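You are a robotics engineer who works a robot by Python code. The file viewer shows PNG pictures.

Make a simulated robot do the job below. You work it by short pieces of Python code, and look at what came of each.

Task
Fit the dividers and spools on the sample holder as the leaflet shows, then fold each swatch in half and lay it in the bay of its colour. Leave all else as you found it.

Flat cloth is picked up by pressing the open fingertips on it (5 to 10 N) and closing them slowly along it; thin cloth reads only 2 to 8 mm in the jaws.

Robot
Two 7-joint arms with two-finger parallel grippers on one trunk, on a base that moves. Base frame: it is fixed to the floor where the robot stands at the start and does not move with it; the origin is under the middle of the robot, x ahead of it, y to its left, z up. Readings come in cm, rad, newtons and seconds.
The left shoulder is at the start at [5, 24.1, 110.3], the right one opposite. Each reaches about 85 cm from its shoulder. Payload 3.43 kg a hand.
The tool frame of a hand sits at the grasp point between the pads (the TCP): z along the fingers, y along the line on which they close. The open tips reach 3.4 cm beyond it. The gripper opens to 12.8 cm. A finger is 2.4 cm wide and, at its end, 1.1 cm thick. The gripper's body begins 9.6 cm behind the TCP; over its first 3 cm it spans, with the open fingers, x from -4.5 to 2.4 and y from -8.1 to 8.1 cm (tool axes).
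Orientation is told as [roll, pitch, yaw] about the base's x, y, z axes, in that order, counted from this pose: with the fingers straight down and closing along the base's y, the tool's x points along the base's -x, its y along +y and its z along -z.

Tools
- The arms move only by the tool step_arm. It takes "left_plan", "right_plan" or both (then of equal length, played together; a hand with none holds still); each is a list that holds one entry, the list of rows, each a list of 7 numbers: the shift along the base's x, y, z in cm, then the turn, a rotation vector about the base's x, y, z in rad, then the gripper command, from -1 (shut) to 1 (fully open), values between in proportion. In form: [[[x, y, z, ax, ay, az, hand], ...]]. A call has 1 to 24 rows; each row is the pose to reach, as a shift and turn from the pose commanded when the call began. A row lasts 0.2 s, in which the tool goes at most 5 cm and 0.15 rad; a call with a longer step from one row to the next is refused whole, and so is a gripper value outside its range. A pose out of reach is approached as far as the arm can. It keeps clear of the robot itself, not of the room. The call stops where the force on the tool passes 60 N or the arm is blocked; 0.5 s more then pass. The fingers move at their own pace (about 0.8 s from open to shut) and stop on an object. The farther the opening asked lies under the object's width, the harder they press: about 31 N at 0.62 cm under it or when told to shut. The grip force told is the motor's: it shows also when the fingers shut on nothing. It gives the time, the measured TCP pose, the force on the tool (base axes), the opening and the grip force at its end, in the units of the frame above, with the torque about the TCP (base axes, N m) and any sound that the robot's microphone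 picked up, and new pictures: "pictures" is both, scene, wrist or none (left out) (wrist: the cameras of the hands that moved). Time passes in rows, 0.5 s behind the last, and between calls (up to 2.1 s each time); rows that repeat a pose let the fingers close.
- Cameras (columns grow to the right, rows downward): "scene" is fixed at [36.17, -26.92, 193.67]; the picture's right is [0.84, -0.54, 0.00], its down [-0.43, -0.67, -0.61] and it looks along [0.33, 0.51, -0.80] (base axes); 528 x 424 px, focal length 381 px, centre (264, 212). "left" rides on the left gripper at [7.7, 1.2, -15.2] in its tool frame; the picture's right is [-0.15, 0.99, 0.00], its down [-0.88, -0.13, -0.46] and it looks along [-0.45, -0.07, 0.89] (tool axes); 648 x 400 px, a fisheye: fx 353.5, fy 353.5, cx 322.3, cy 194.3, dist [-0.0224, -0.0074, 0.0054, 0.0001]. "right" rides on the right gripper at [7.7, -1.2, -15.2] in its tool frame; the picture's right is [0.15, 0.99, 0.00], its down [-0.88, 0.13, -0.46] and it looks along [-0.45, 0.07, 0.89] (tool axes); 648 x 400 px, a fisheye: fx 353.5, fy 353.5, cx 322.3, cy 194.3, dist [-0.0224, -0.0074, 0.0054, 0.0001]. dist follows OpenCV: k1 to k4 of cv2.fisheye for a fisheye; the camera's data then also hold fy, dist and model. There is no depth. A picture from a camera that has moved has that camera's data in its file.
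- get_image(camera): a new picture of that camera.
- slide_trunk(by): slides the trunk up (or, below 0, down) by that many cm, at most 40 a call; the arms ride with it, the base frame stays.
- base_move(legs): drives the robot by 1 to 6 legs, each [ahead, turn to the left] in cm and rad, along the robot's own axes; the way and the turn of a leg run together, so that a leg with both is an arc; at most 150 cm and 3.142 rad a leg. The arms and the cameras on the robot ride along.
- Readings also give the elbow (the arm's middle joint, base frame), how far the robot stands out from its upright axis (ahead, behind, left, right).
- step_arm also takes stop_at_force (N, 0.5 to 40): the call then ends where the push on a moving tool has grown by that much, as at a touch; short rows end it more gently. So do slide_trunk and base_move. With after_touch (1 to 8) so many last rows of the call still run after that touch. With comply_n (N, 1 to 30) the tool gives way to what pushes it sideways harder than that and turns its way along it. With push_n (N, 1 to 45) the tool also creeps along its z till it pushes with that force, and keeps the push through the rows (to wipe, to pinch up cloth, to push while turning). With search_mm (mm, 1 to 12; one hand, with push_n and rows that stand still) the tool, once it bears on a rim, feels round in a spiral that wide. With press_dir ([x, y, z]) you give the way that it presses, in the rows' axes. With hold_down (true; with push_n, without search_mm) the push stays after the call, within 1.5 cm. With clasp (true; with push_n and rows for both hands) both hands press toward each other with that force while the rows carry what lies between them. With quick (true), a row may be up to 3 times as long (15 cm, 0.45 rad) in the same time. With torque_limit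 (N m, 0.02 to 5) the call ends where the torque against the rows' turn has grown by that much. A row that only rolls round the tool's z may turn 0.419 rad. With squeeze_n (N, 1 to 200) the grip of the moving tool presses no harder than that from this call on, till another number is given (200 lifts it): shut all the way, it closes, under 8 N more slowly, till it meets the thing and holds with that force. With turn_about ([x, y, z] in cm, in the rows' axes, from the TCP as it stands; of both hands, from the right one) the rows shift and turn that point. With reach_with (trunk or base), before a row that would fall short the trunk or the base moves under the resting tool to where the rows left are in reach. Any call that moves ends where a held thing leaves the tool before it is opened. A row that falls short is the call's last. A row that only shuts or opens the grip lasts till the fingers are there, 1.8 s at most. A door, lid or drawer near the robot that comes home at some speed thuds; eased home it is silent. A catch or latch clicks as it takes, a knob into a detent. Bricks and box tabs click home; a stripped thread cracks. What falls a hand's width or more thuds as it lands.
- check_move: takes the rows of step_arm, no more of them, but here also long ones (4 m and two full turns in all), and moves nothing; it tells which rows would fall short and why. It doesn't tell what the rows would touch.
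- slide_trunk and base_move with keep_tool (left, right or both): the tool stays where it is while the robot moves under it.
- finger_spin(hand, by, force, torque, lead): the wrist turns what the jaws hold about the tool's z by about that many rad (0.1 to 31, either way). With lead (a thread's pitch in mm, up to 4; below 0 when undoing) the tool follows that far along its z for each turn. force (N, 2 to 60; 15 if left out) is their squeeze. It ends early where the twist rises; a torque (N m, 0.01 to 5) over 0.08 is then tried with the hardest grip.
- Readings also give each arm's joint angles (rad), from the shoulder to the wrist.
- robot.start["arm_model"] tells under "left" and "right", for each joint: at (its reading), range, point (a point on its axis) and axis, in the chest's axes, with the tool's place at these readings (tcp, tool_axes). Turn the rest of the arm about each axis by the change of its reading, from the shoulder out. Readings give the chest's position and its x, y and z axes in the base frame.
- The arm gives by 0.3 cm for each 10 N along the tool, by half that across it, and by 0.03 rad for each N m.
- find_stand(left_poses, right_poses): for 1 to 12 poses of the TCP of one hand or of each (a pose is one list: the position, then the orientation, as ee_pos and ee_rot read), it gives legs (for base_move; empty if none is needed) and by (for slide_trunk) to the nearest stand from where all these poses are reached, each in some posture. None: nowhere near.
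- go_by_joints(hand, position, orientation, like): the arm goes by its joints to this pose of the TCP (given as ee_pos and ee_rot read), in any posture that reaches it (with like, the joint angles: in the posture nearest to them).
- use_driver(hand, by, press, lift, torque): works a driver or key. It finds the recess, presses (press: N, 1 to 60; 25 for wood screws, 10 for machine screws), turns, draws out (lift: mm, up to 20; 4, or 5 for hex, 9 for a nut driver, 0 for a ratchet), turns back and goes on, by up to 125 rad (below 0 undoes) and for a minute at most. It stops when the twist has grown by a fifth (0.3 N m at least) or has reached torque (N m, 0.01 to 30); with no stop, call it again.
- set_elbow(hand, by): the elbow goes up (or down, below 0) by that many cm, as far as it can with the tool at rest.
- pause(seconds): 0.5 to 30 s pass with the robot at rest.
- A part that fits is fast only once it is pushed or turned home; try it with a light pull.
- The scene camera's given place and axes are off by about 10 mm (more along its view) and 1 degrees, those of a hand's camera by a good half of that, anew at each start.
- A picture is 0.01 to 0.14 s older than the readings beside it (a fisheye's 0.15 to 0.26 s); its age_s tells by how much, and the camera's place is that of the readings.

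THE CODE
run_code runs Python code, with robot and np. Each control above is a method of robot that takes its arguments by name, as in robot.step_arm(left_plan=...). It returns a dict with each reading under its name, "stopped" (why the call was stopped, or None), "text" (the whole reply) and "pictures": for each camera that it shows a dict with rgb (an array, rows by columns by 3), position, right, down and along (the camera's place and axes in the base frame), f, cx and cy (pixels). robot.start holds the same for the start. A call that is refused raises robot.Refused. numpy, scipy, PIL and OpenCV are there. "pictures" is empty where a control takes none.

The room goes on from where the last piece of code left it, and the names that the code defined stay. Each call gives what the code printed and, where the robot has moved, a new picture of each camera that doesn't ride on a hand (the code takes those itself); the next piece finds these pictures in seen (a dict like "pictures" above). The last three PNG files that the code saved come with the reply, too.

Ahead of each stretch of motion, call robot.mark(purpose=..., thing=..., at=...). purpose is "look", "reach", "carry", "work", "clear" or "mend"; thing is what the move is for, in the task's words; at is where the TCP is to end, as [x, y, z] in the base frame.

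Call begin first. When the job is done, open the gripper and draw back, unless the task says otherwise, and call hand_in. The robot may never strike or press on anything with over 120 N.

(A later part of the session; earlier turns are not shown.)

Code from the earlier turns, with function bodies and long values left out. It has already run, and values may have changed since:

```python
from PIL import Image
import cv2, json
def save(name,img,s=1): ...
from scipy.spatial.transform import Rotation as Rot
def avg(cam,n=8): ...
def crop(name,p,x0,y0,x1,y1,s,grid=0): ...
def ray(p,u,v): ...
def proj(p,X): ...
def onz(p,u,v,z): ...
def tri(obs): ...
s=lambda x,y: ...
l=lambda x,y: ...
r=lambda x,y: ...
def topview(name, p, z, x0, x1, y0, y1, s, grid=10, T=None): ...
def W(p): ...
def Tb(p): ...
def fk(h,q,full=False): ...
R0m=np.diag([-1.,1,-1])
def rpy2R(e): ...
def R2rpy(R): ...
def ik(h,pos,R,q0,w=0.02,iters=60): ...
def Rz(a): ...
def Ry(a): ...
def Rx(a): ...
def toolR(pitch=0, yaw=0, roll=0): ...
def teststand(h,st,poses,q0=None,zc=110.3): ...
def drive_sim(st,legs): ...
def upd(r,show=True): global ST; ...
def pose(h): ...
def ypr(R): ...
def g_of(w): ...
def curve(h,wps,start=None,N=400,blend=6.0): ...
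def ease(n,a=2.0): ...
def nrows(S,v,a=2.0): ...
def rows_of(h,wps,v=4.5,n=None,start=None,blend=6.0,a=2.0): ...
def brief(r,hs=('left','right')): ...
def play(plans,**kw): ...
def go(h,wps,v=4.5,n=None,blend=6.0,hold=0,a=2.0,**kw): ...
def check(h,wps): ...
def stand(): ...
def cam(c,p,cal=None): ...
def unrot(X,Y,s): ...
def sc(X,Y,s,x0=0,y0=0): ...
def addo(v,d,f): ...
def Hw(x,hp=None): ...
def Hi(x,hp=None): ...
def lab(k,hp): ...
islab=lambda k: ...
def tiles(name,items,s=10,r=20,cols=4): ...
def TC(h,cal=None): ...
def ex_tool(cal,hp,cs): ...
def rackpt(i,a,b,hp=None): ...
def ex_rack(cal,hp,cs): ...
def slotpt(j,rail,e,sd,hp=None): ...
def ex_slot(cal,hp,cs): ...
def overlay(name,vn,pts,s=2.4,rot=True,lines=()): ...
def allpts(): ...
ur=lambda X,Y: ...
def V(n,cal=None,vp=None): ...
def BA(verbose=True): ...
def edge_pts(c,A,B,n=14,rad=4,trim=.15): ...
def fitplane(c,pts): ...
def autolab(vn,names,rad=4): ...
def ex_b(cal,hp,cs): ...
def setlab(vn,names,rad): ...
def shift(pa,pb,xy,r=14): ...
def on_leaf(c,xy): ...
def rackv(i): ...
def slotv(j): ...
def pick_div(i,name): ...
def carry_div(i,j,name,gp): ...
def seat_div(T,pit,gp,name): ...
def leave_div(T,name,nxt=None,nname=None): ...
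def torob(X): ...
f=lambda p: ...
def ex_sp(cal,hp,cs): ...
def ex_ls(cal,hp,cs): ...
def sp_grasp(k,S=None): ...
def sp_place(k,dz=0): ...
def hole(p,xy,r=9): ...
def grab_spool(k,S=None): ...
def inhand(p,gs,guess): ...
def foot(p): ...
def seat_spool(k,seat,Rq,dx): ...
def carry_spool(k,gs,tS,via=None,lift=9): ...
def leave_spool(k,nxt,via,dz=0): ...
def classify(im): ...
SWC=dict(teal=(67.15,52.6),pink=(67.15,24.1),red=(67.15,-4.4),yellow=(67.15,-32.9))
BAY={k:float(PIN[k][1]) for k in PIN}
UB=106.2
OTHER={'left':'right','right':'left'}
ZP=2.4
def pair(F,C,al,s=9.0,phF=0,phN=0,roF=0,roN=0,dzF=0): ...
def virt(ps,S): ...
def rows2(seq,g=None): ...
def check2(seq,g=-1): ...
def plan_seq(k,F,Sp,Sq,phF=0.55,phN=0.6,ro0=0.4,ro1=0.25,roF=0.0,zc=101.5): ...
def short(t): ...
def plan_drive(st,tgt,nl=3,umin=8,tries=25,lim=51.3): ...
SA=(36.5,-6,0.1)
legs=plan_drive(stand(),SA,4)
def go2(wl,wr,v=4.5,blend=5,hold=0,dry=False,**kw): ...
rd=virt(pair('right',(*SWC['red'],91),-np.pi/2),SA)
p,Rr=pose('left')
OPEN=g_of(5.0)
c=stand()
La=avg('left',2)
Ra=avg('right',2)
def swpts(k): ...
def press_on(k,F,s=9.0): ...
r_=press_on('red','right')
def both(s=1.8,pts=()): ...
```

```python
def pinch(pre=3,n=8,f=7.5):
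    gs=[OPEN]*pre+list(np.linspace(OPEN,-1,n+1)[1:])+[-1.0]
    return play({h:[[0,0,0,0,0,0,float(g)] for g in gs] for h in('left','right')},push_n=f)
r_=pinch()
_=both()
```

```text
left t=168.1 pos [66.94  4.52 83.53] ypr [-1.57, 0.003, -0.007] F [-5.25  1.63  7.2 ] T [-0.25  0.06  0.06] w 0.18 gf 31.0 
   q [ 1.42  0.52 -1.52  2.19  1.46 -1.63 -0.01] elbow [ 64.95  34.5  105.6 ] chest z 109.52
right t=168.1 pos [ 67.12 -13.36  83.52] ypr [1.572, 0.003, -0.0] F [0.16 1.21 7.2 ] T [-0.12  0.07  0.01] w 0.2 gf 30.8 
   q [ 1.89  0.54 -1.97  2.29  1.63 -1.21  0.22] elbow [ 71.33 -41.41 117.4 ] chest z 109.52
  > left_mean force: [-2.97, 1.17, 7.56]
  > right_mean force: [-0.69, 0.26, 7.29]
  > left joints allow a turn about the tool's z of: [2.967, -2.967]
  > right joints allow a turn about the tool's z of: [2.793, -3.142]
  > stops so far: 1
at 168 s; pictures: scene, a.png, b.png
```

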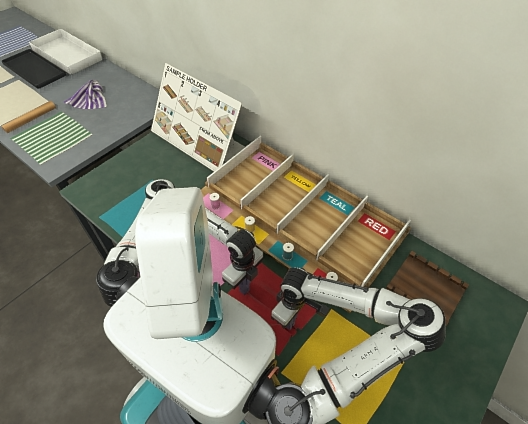

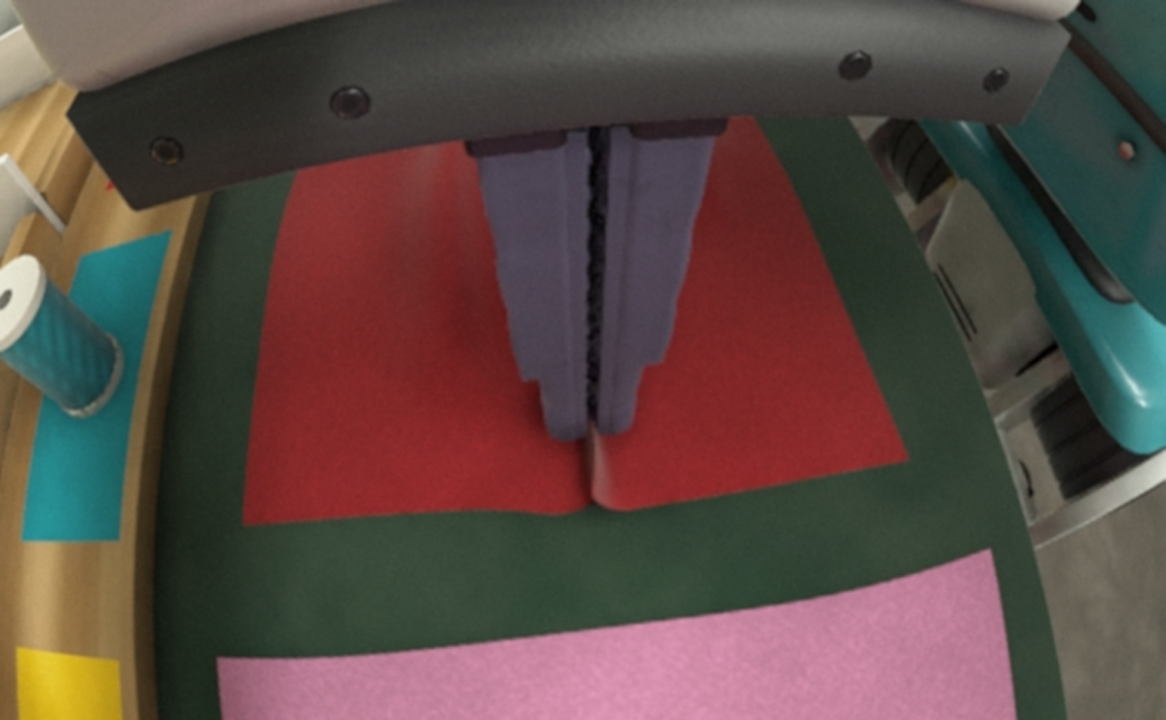

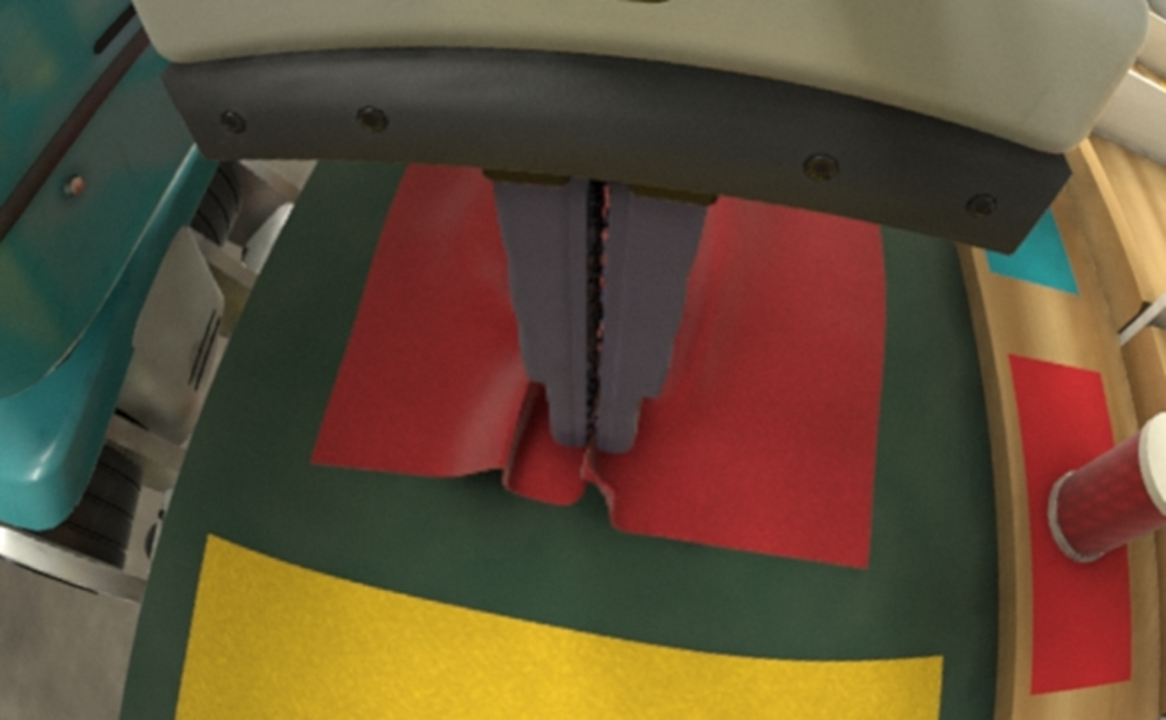

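```python
a,b=_
for nm,p,h,xy in [('left far',a,'left',(244,526)),('left near',a,'left',(908,461)),('right near',b,'right',(311,464)),('right far',b,'right',(867,569))]:
    print(nm,onz(cam(h,p),*unrot(*xy,1.8),80.1))
cr=lambda p,x0,y0,x1,y1,s:cv2.resize(np.rot90(p['rgb'],2)[y0:y1,x0:x1].astype(np.uint8),None,fx=s,fy=s,interpolation=cv2.INTER_CUBIC)
Image.fromarray(np.hstack([cr(a,270,190,400,310,6),cr(b,250,190,380,310,6)])).save('c.png')
```

```text
left far [78.37  7.31 80.1 ]
left near [56.78  8.22 80.1 ]
right near [ 57.86 -16.84  80.1 ]
right far [ 76.58 -17.62  80.1 ]
at 168 s; pictures: c.png
```

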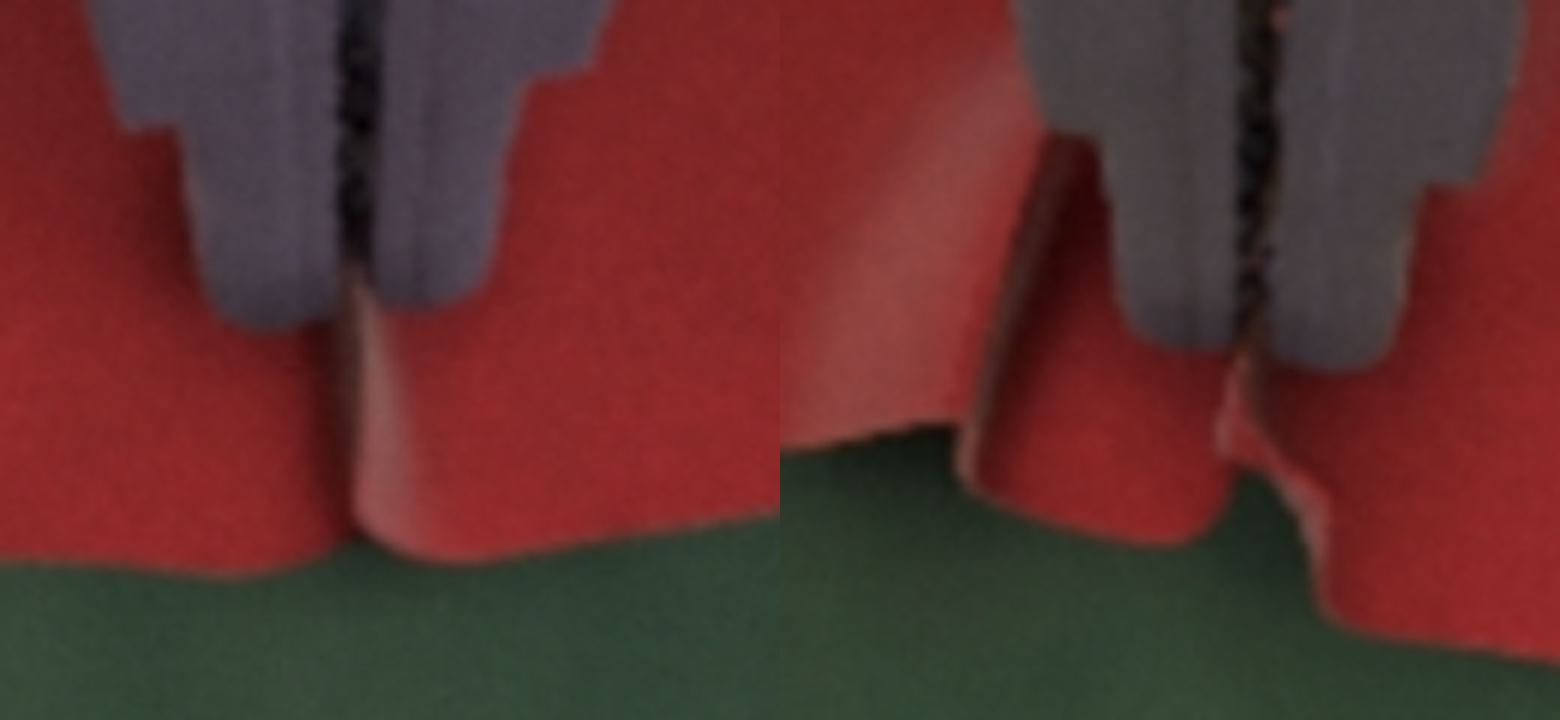

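```python
robot.mark(purpose='work',thing='fold the red swatch by lifting its middle line',at=[float(v) for v in W([67.1,-13.4,104])])
r_=play({h:[[0,0,z,0,0,0,-1] for z in (0.6,1.6,3,4.4,5.4,6)] for h in('left','right')})
a,b=both()
```

```text
left t=169.6 pos [67.13  4.59 89.22] ypr [-1.568, 0.004, -0.003] F [-1.36  1.68 -0.7 ] T [-0.34 -0.08 -0.07] w 0.18 gf 30.8 
   q [ 1.52  0.51 -1.41  2.19  1.62 -1.71  0.01] elbow [ 65.33  34.38 108.5 ] chest z 109.52
right t=169.6 pos [ 67.1  -13.35  89.21] ypr [1.57, 0.003, 0.002] F [ 0.68 -0.52 -1.6 ] T [ 0.26 -0.02 -0.11] w 0.2 gf 30.9 
   q [ 1.99  0.57 -1.85  2.29  1.81 -1.31  0.17] elbow [ 69.96 -42.45 120.  ] chest z 109.52
  > left joints allow a turn about the tool's z of: [2.967, -2.967]
  > right joints allow a turn about the tool's z of: [3.491, -3.142]
  > stops so far: 1
at 170 s; pictures: scene, a.png, b.png
```

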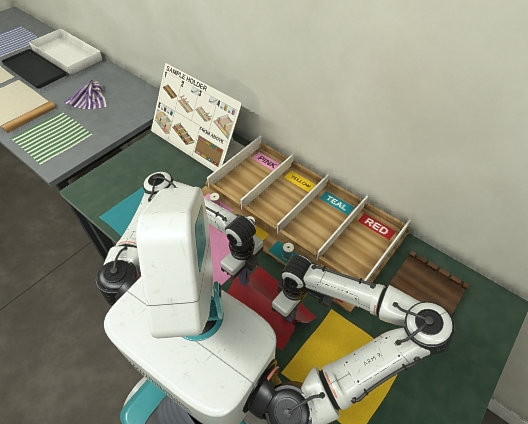

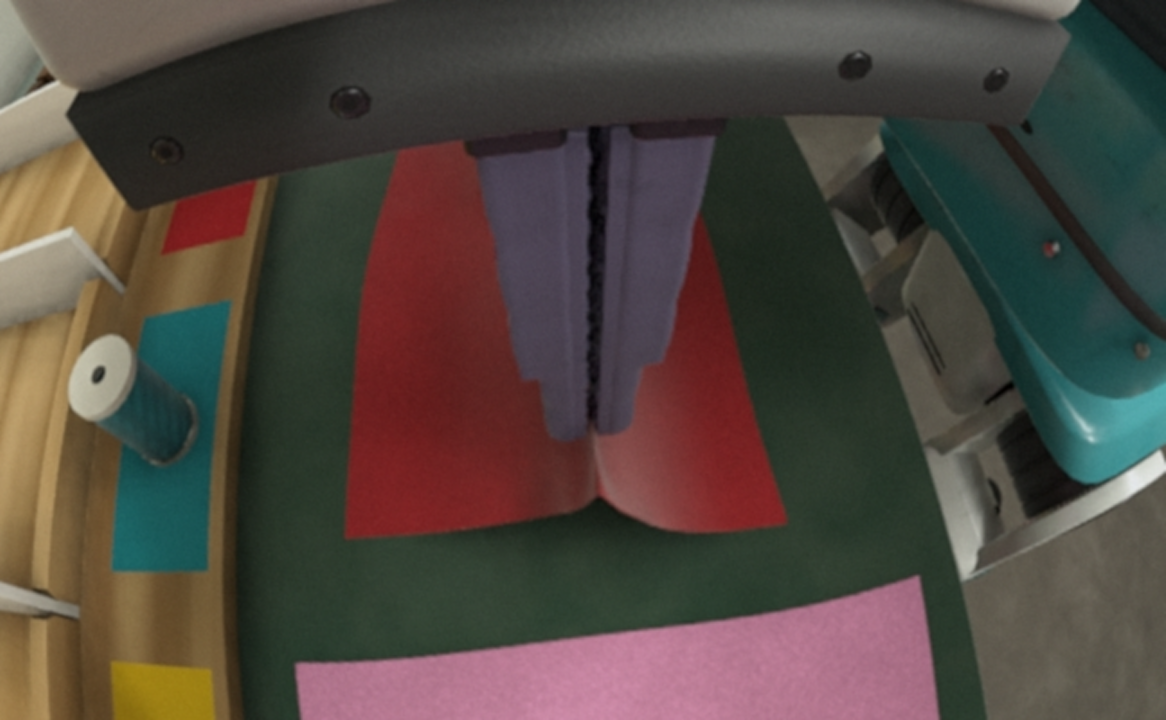

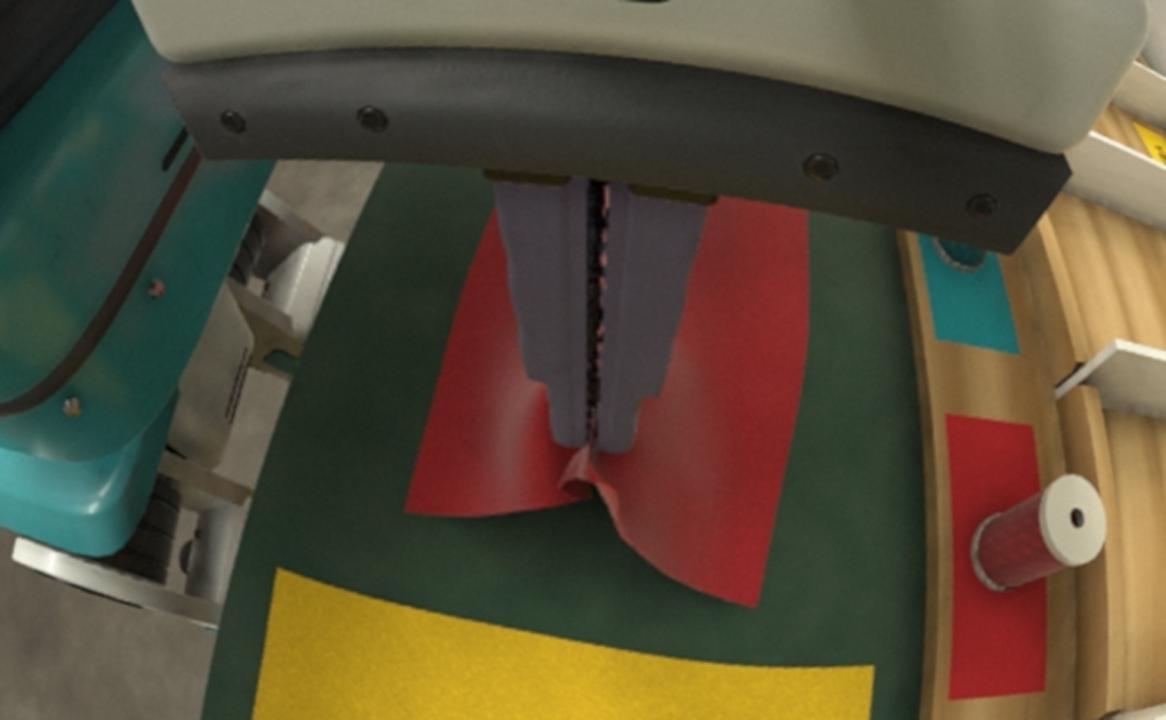

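```python
for nm,p,h,xy in [('left far',a,'left',(345,539)),('left near',a,'left',(787,524)),('right near',b,'right',(405,514)),('right far',b,'right',(757,607)),('mid far',b,'right',(809,300)),('mid near',b,'right',(462,285))]:
    print(nm,onz(cam(h,p),*unrot(*xy,1.8),80.1))
print(cam('left',a)['position'],cam('right',b)['position'])
```

```text
left far [77.06  6.65 80.1 ]
left near [59.71  8.45 80.1 ]
right near [ 59.74 -16.64  80.1 ]
right far [ 74.35 -18.32  80.1 ]
mid far [76.42 -3.36 80.1 ]
mid near [59.47 -5.2  80.1 ]
[ 68.41  12.57 103.84] [ 67.96 -21.83 104.94]
at 170 s; pictures: none, as the robot has not moved
```

```python
r_=play({h:[[0,0,z,0,0,0,-1] for z in (1,3,5.5,8,10.5,12.5,14,14.7,14.7)] for h in('left','right')})
a,b=both()
crop('c.png',avg('scene',2),190,220,360,370,6,10)
```

```text
left t=171.8 pos [ 67.16   4.59 103.89] ypr [-1.568, 0.004, -0.003] F [ 0.49  0.58 -2.6 ] T [-0.22  0.17  0.02] w 0.18 gf 30.7 
   q [ 1.95  0.49 -1.35  2.    2.06 -1.77 -0.07] elbow [ 63.45  33.71 120.5 ] chest z 109.52
right t=171.8 pos [ 67.09 -13.36 103.91] ypr [1.57, 0.003, 0.002] F [ 0.85  0.37 -1.9 ] T [0.09 0.   0.1 ] w 0.2 gf 31.5 
   q [ 2.23  0.6  -1.61  2.1   2.21 -1.58  0.02] elbow [ 66.19 -43.48 125.9 ] chest z 109.52
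  > left joints allow a turn about the tool's z of: [2.967, -3.84]
  > right joints allow a turn about the tool's z of: [3.491, -3.142]
  > stops so far: 1
at 173 s; pictures: scene, a.png, b.png, c.png
```

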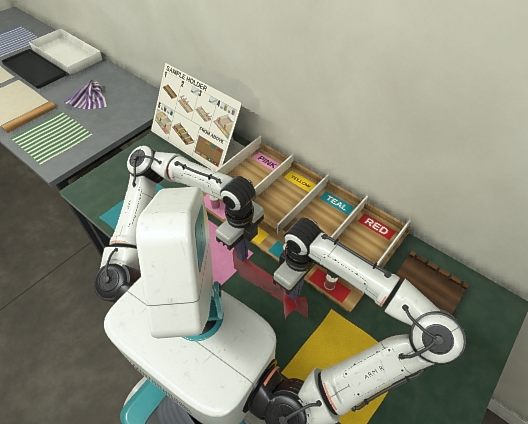

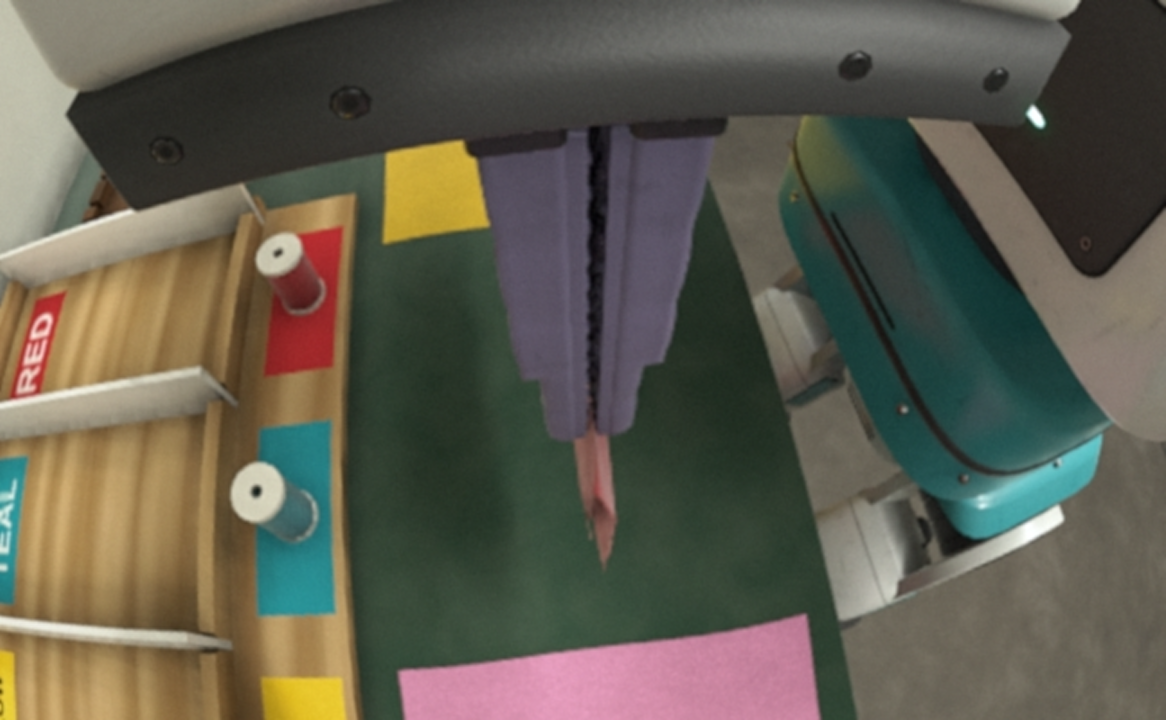

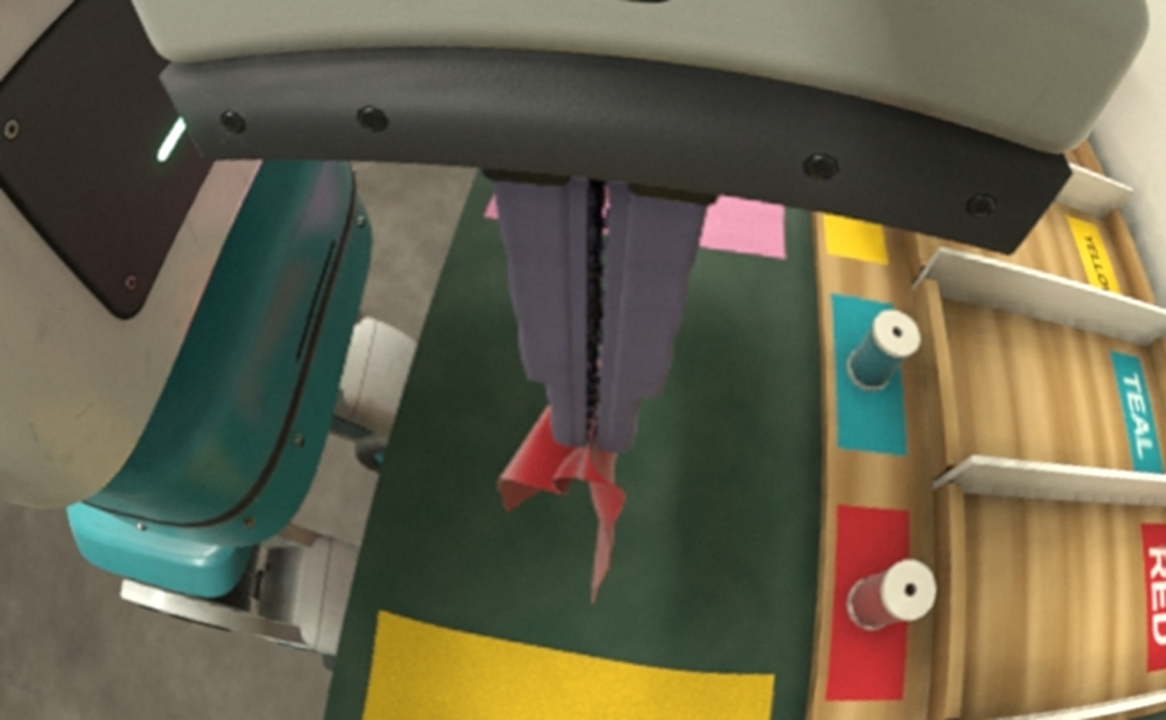

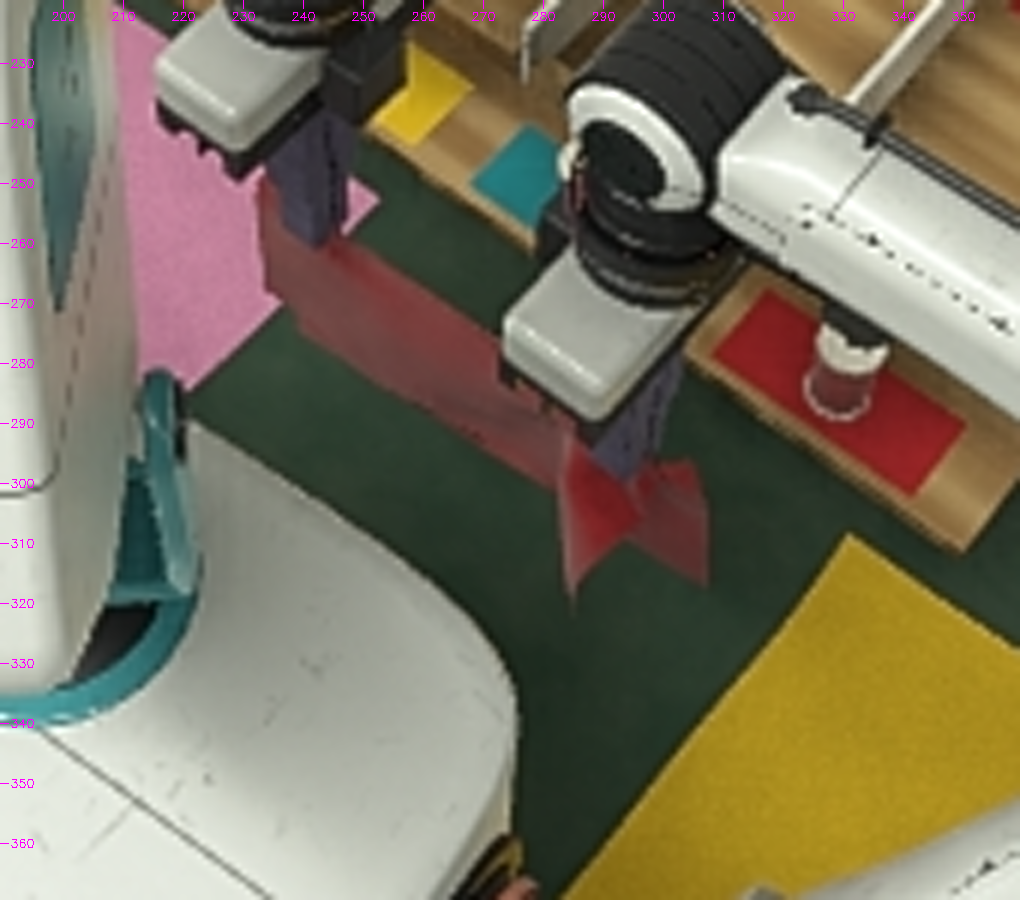

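```python
cS=V('S0')
for nm,xy in [('L bottom',(239.5,275)),('L kink',(233.7,267.5)),('L top',(232.7,249)),('mid bottom',(262,289.5)),('mid top',(262,270)),('R far corner',(307.5,317.5)),('R top',(305,296.5))]:
    o,d=ray(cS,*xy); print(nm,o+d*(66.9-o[0])/d[0])
print('flare',tri([(cS,284.8,320),(cam('right',b),*unrot(507,511,1.8))]))
print('R far',tri([(cS,307.5,317.5),(cam('right',b),*unrot(593,603,1.8))]))
print('L1',tri([(cS,239.5,275),(cam('left',a),*unrot(604,571,1.8))]),tri([(cS,239.5,275),(cam('left',a),*unrot(590,540,1.8))]),tri([(cS,233.7,267.5),(cam('left',a),*unrot(604,571,1.8))]))
c=stand()
for phF in (0.5,0.58):
  for phN in (0.2,0.3,0.4):
    for ro0,ro1 in ((0.5,0.3),(0.6,0.4)):
        print(phF,phN,ro0,ro1,short(check2(plan_seq('red','right',c,c,phF,phN,ro0,ro1)[4:-1])))
```

```text
L bottom [66.9   6.05 88.31]
L kink [66.9   8.31 90.35]
L top [ 66.9    7.9  101.19]
mid bottom [66.9  -2.92 90.09]
mid top [ 66.9   -2.85 101.53]
R far corner [ 66.9  -18.85  94.04]
R top [ 66.9  -16.85 104.14]
flare (array([ 63.33, -14.46,  91.33]), [0.43, 0.43])
R far (array([ 67.84, -18.5 ,  91.7 ]), [0.04, 0.04])
L1 (array([67.15,  7.27, 86.24]), [0.67, 0.67]) (array([67.14,  6.28, 87.71]), [0.01, 0.01]) (array([66.87,  8.31, 90.38]), [0.02, 0.02])
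0.5 0.2 0.5 0.3 left hand would fall short: row 5, 6 (row 5: the arm would meet the robot's body; short by 3.3 cm and 0.122 ra | right hand would fall short: row 8 (row 8: the arm is stretched; short by 1.8 cm and 0.0 rad; no clear posture
0.5 0.2 0.6 0.4 left hand would fall short: row 5 (row 5: the arm would meet the robot's body; short by 0.5 cm and 0.017 rad;  | right hand would fall short: row 8 (row 8: the arm is stretched; short by 1.8 cm and 0.0 rad; no clear posture
0.5 0.3 0.5 0.3 right hand would fall short: row 8 (row 8: the arm is stretched; short by 1.8 cm and 0.0 rad; no clear posture
0.5 0.3 0.6 0.4 right hand would fall short: row 8 (row 8: the arm is stretched; short by 1.8 cm and 0.0 rad; no clear posture
0.5 0.4 0.5 0.3 right hand would fall short: row 8 (row 8: the arm is stretched; short by 1.8 cm and 0.0 rad; no clear posture
0.5 0.4 0.6 0.4 right hand would fall short: row 8 (row 8: the arm is stretched; short by 1.8 cm and 0.0 rad; no clear posture
0.58 0.2 0.5 0.3 left hand would fall short: row 5, 6 (row 5: the arm would meet the robot's body; short by 3.3 cm and 0.122 ra
0.58 0.2 0.6 0.4 left hand would fall short: row 5 (row 5: the arm would meet the robot's body; short by 0.5 cm and 0.017 rad; 
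0.58 0.3 0.5 0.3 ok
0.58 0.3 0.6 0.4 ok
0.58 0.4 0.5 0.3 ok
0.58 0.4 0.6 0.4 ok
at 173 s; pictures: scene
```

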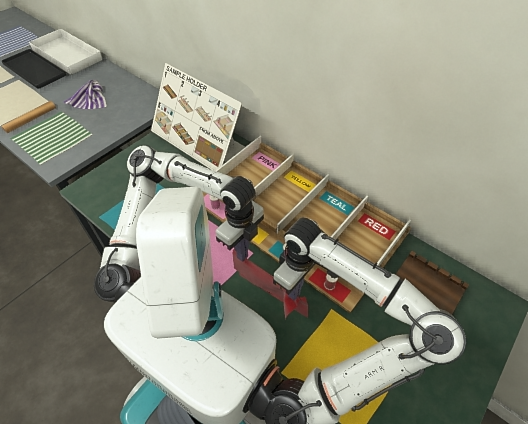

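```python
def pairstate(F):
    pf,Rf=pose(F);pn,Rn=pose(OTHER[F]); PF=pf+ZP*Rf[:,2];PN=pn+ZP*Rn[:,2]; d=PF-PN
    return (PF+PN)/2,float(np.arctan2(d[1],d[0])),float(np.hypot(d[0],d[1])/2)
def play2(seq,g=None,dry=False,**kw):
    rw=rows2(seq,g); t=check2(seq,-1 if g is None else g); print(len(seq),short(t))
    if dry or 'every row' not in t: return None
    return play(rw,**kw)
def carry_seq(k,F,n,C1,phF,phN,ro0,slack=0.2,bow=0):
    C0,a0,s0=pairstate(F); C1=np.array(C1,float); seq=[]
    for t in ease(n,3):
        C=C0+(C1-C0)*t; C[2]+=bow*np.sin(np.pi*t)
        seq.append(pair(F,C,a0*(1-t),s0-slack*t,phF*t**1.5,phN*t**1.5,0,ro0*t))
    return seq
vb=BAY['red']; PHF,PHN=0.58,0.32
robot.mark(purpose='carry',thing='folded red swatch to the red bay',at=[float(v) for v in W([114,vb,86])])
seq=carry_seq('red','right',17,(UB,vb-5.5,101.5),PHF,PHN,0.5,bow=1.0)
r_=play2(seq+[seq[-1]])
a,b=both()
Sx=avg('scene',2);crop('c.png',Sx,290,160,460,320,6,10)
```

```text
18 ok
right t=177.1 pos [113.68 -21.2  103.48] ypr [3.1392, -0.583, 0.0] F [ 0.05  0.51 -2.1 ] T [-0.15 -0.09 -0.11] w 0.2 gf 31.3 
   q [ 1.83  0.26 -1.66  0.62  1.46 -1.24 -2.65] elbow [ 73.59 -32.79 117.2 ] chest z 109.59
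left t=177.1 pos [ 96.72 -19.91 103.47] ypr [0.154, 0.277, -0.522] F [0.67 2.83 0.9 ] T [-0.45 -0.04 -0.03] w 0.18 gf 31.1 
   q [ 1.84 -0.25 -1.55  0.66  1.86 -1.17  0.9 ] elbow [ 68.12  11.31 117.5 ] chest z 109.59
  > left joints allow a turn about the tool's z of: [3.84, -2.094]
  > right joints allow a turn about the tool's z of: [5.585, -0.349]
  > stops so far: 1
at 178 s; pictures: scene, a.png, b.png, c.png
```

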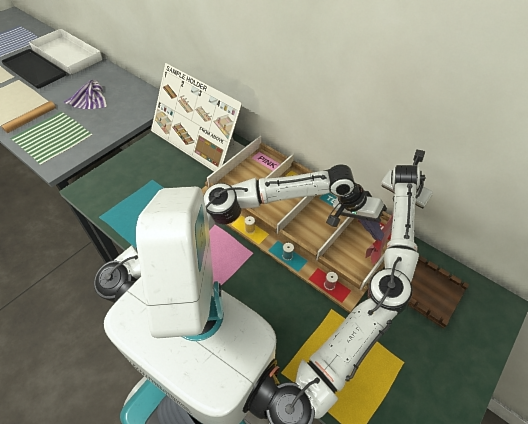

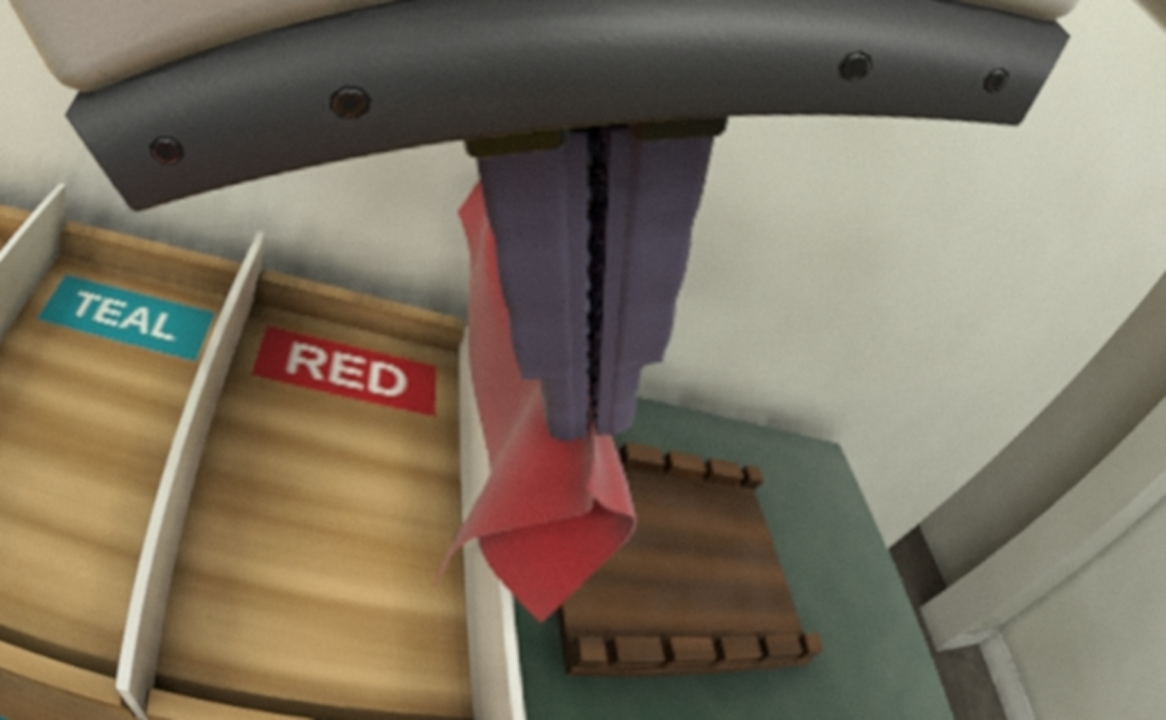

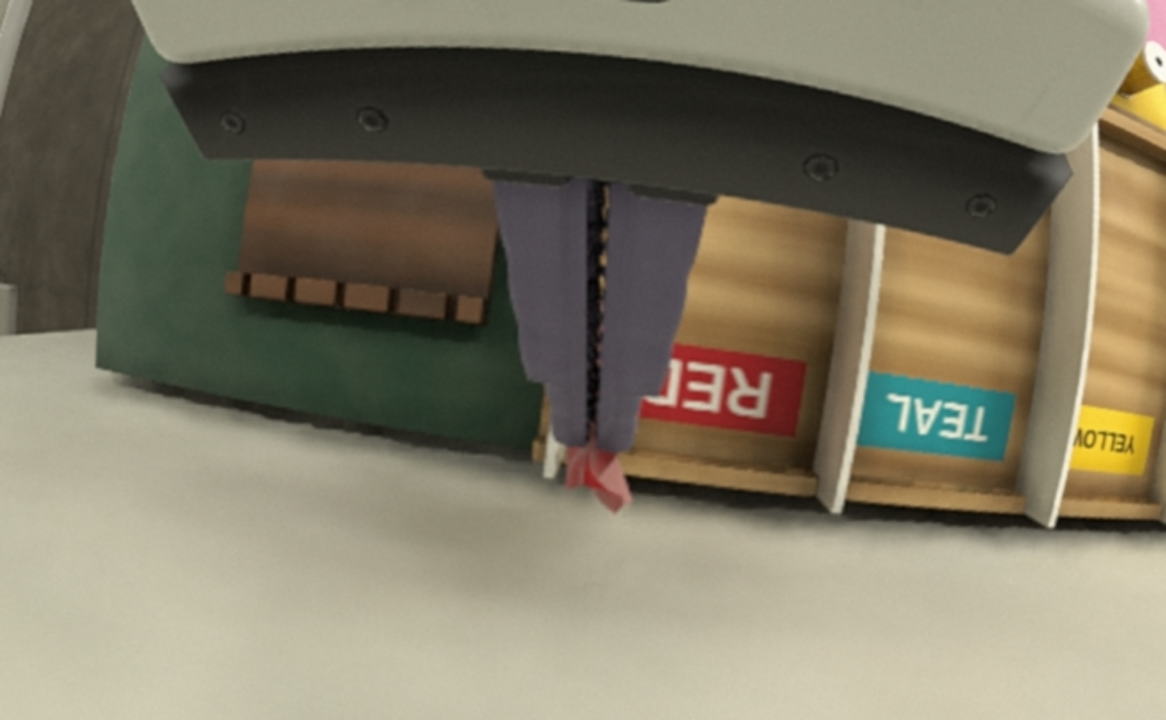

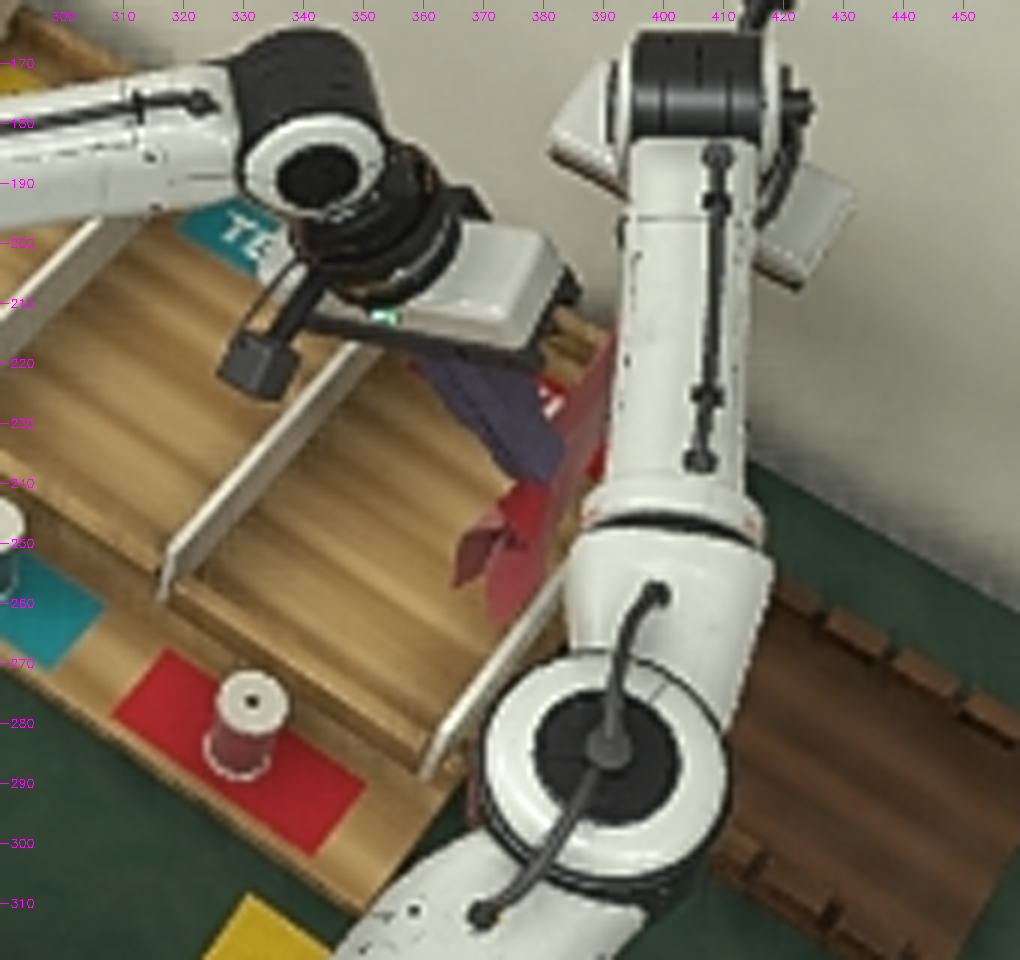

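```python
ca,cb=cam('left',a),cam('right',b)
print('N bottom layer',tri([(cS,365.3,257.5),(ca,*unrot(441,577,1.8))]))
print('N top layer',tri([(cS,373,264),(ca,*unrot(541,623,1.8))]))
print('F',tri([(cb,*unrot(617,514,1.8)),(ca,*unrot(458,212,1.8))]),tri([(cb,*unrot(630,500,1.8)),(ca,*unrot(458,212,1.8))]))
print(pairstate('right'))
def hands(F,PN,PF,phN,roN,phF,roF):
    sg=1 if F=='right' else -1; PN=np.array(PN,float);PF=np.array(PF,float); d=PF-PN; al=np.arctan2(d[1],d[0])
    RF=Rz(al*.5)@Rx(-sg*roF)@Ry(-phF)@Rz(np.pi)@R0m; RN=Rz(al*.5)@Rx(-sg*roN)@Ry(-phN)@R0m
    return {F:(PF-ZP*RF[:,2],RF),OTHER[F]:(PN-ZP*RN[:,2],RN)}
for phN,ro in ((0.0,0.7),(0.05,0.6),(0.1,0.6),(0.1,0.7),(0.15,0.55)):
  for roF in (0,-0.12):
    seq=[hands('right',(96.3,vb-5.8,96),(113.8,vb-5.8,97.5),phN,ro,0.52,roF),hands('right',(96.5,vb-4,91.5),(114,vb-5.8,92.5),phN,ro-.05,0.52,roF),hands('right',(97,vb,87),(114.6,vb-1,87.3),phN+.05,ro-.2,0.55,roF),hands('right',(97,vb+3.5,83.3),(114.8,vb+3,83.6),phN+.15,0.22,0.57,roF)]
    print(phN,ro,roF,short(check2(seq)))
```

```text
N bottom layer (array([ 97.76, -20.33,  87.81]), [0.2, 0.2])
N top layer (array([ 94.79, -23.71,  90.94]), [0.11, 0.11])
F (array([121.73, -19.9 ,  92.36]), [0.12, 0.12]) (array([120.72, -19.57,  92.95]), [0.04, 0.04])
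(array([106.23, -21.1 , 101.47]), -0.011081673377339852, 8.768887090337955)
0.0 0.7 0 left hand would fall short: row 1, 2, 3 (row 1: the arm would meet the robot's body; short by 2.7 cm and 0.175 | right hand would fall short: row 3 (row 3: the arm would meet the other arm; short by 5.2 cm and 0.017 rad; th
0.0 0.7 -0.12 left hand would fall short: row 1, 2, 3 (row 1: the arm would meet the robot's body; short by 2.7 cm and 0.175
0.05 0.6 0 left hand would fall short: row 1, 2, 3 (row 1: the arm would meet the robot's body; short by 3.2 cm and 0.157 | right hand would fall short: row 2, 3 (row 2: the arm would meet the other arm; short by 1.3 cm and 0.017 rad;
0.05 0.6 -0.12 left hand would fall short: row 1, 2, 3 (row 1: the arm would meet the robot's body; short by 3.2 cm and 0.157
0.1 0.6 0 left hand would fall short: row 1, 2 (row 1: the arm would meet the robot's body; short by 1.3 cm and 0.052 ra
0.1 0.6 -0.12 left hand would fall short: row 1, 2 (row 1: the arm would meet the robot's body; short by 1.3 cm and 0.052 ra
0.1 0.7 0 ok
0.1 0.7 -0.12 ok
0.15 0.55 0 left hand would fall short: row 1 (row 1: the arm would meet the robot's body; short by 0.3 cm and 0.017 rad; 
0.15 0.55 -0.12 left hand would fall short: row 1 (row 1: the arm would meet the robot's body; short by 0.3 cm and 0.017 rad;
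at 178 s; pictures: scene
```

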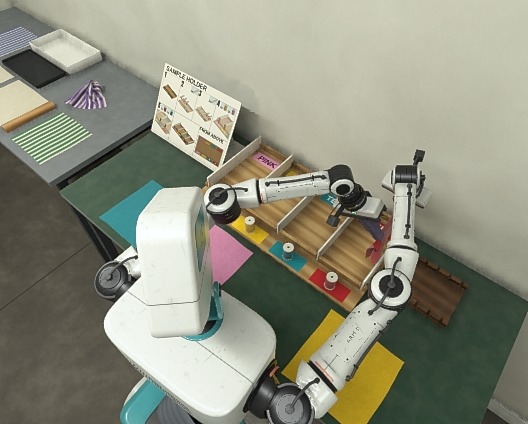

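```python
def interp_seq(A,B,n,a=2):
    out=[]
    for t in ease(n,a):
        out.append({h:(A[h][0]+(B[h][0]-A[h][0])*t,Rot.from_rotvec(Rot.from_matrix(B[h][1]@A[h][1].T).as_rotvec()*t).as_matrix()@A[h][1]) for h in A})
    return out
now=lambda:{h:pose(h) for h in('left','right')}
for phN,ro in ((0.2,0.55),(0.25,0.55),(0.25,0.6),(0.3,0.55),(0.33,0.55)):
    B=hands('right',(95.4,vb-5.9,96),(113.0,vb-5.9,96),phN,ro,0.5,0)
    t=check2(interp_seq(now(),B,4)); print(phN,ro,short(t))
    if 'every row' in t: break
r_=play2(interp_seq(now(),B,4)+[B])
a,b=both()
Sx=avg('scene',2);crop('c.png',Sx,290,160,460,320,6,10)
```

```text
0.2 0.55 ok
5 ok
left t=179.2 pos [ 94.87 -20.37  98.05] ypr [0.106, 0.176, -0.557] F [ 1.09  2.17 -0.3 ] T [-0.3  -0.19  0.09] w 0.18 gf 31.0 
   q [ 1.74 -0.2  -1.57  0.75  1.9  -1.12  0.88] elbow [ 69.03  12.91 114.6 ] chest z 109.58
right t=179.2 pos [111.78 -21.43  98.08] ypr [-3.139, -0.508, 0.002] F [ 0.65 -0.94  0.3 ] T [ 0.21  0.32 -0.12] w 0.2 gf 30.6 
   q [ 1.78  0.33 -1.72  0.77  1.5  -1.23 -2.57] elbow [ 73.63 -35.   115.6 ] chest z 109.58
  > left joints allow a turn about the tool's z of: [3.84, -2.269]
  > right joints allow a turn about the tool's z of: [5.585, -0.349]
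  > stops so far: 1
at 180 s; pictures: scene, a.png, b.png, c.png
```

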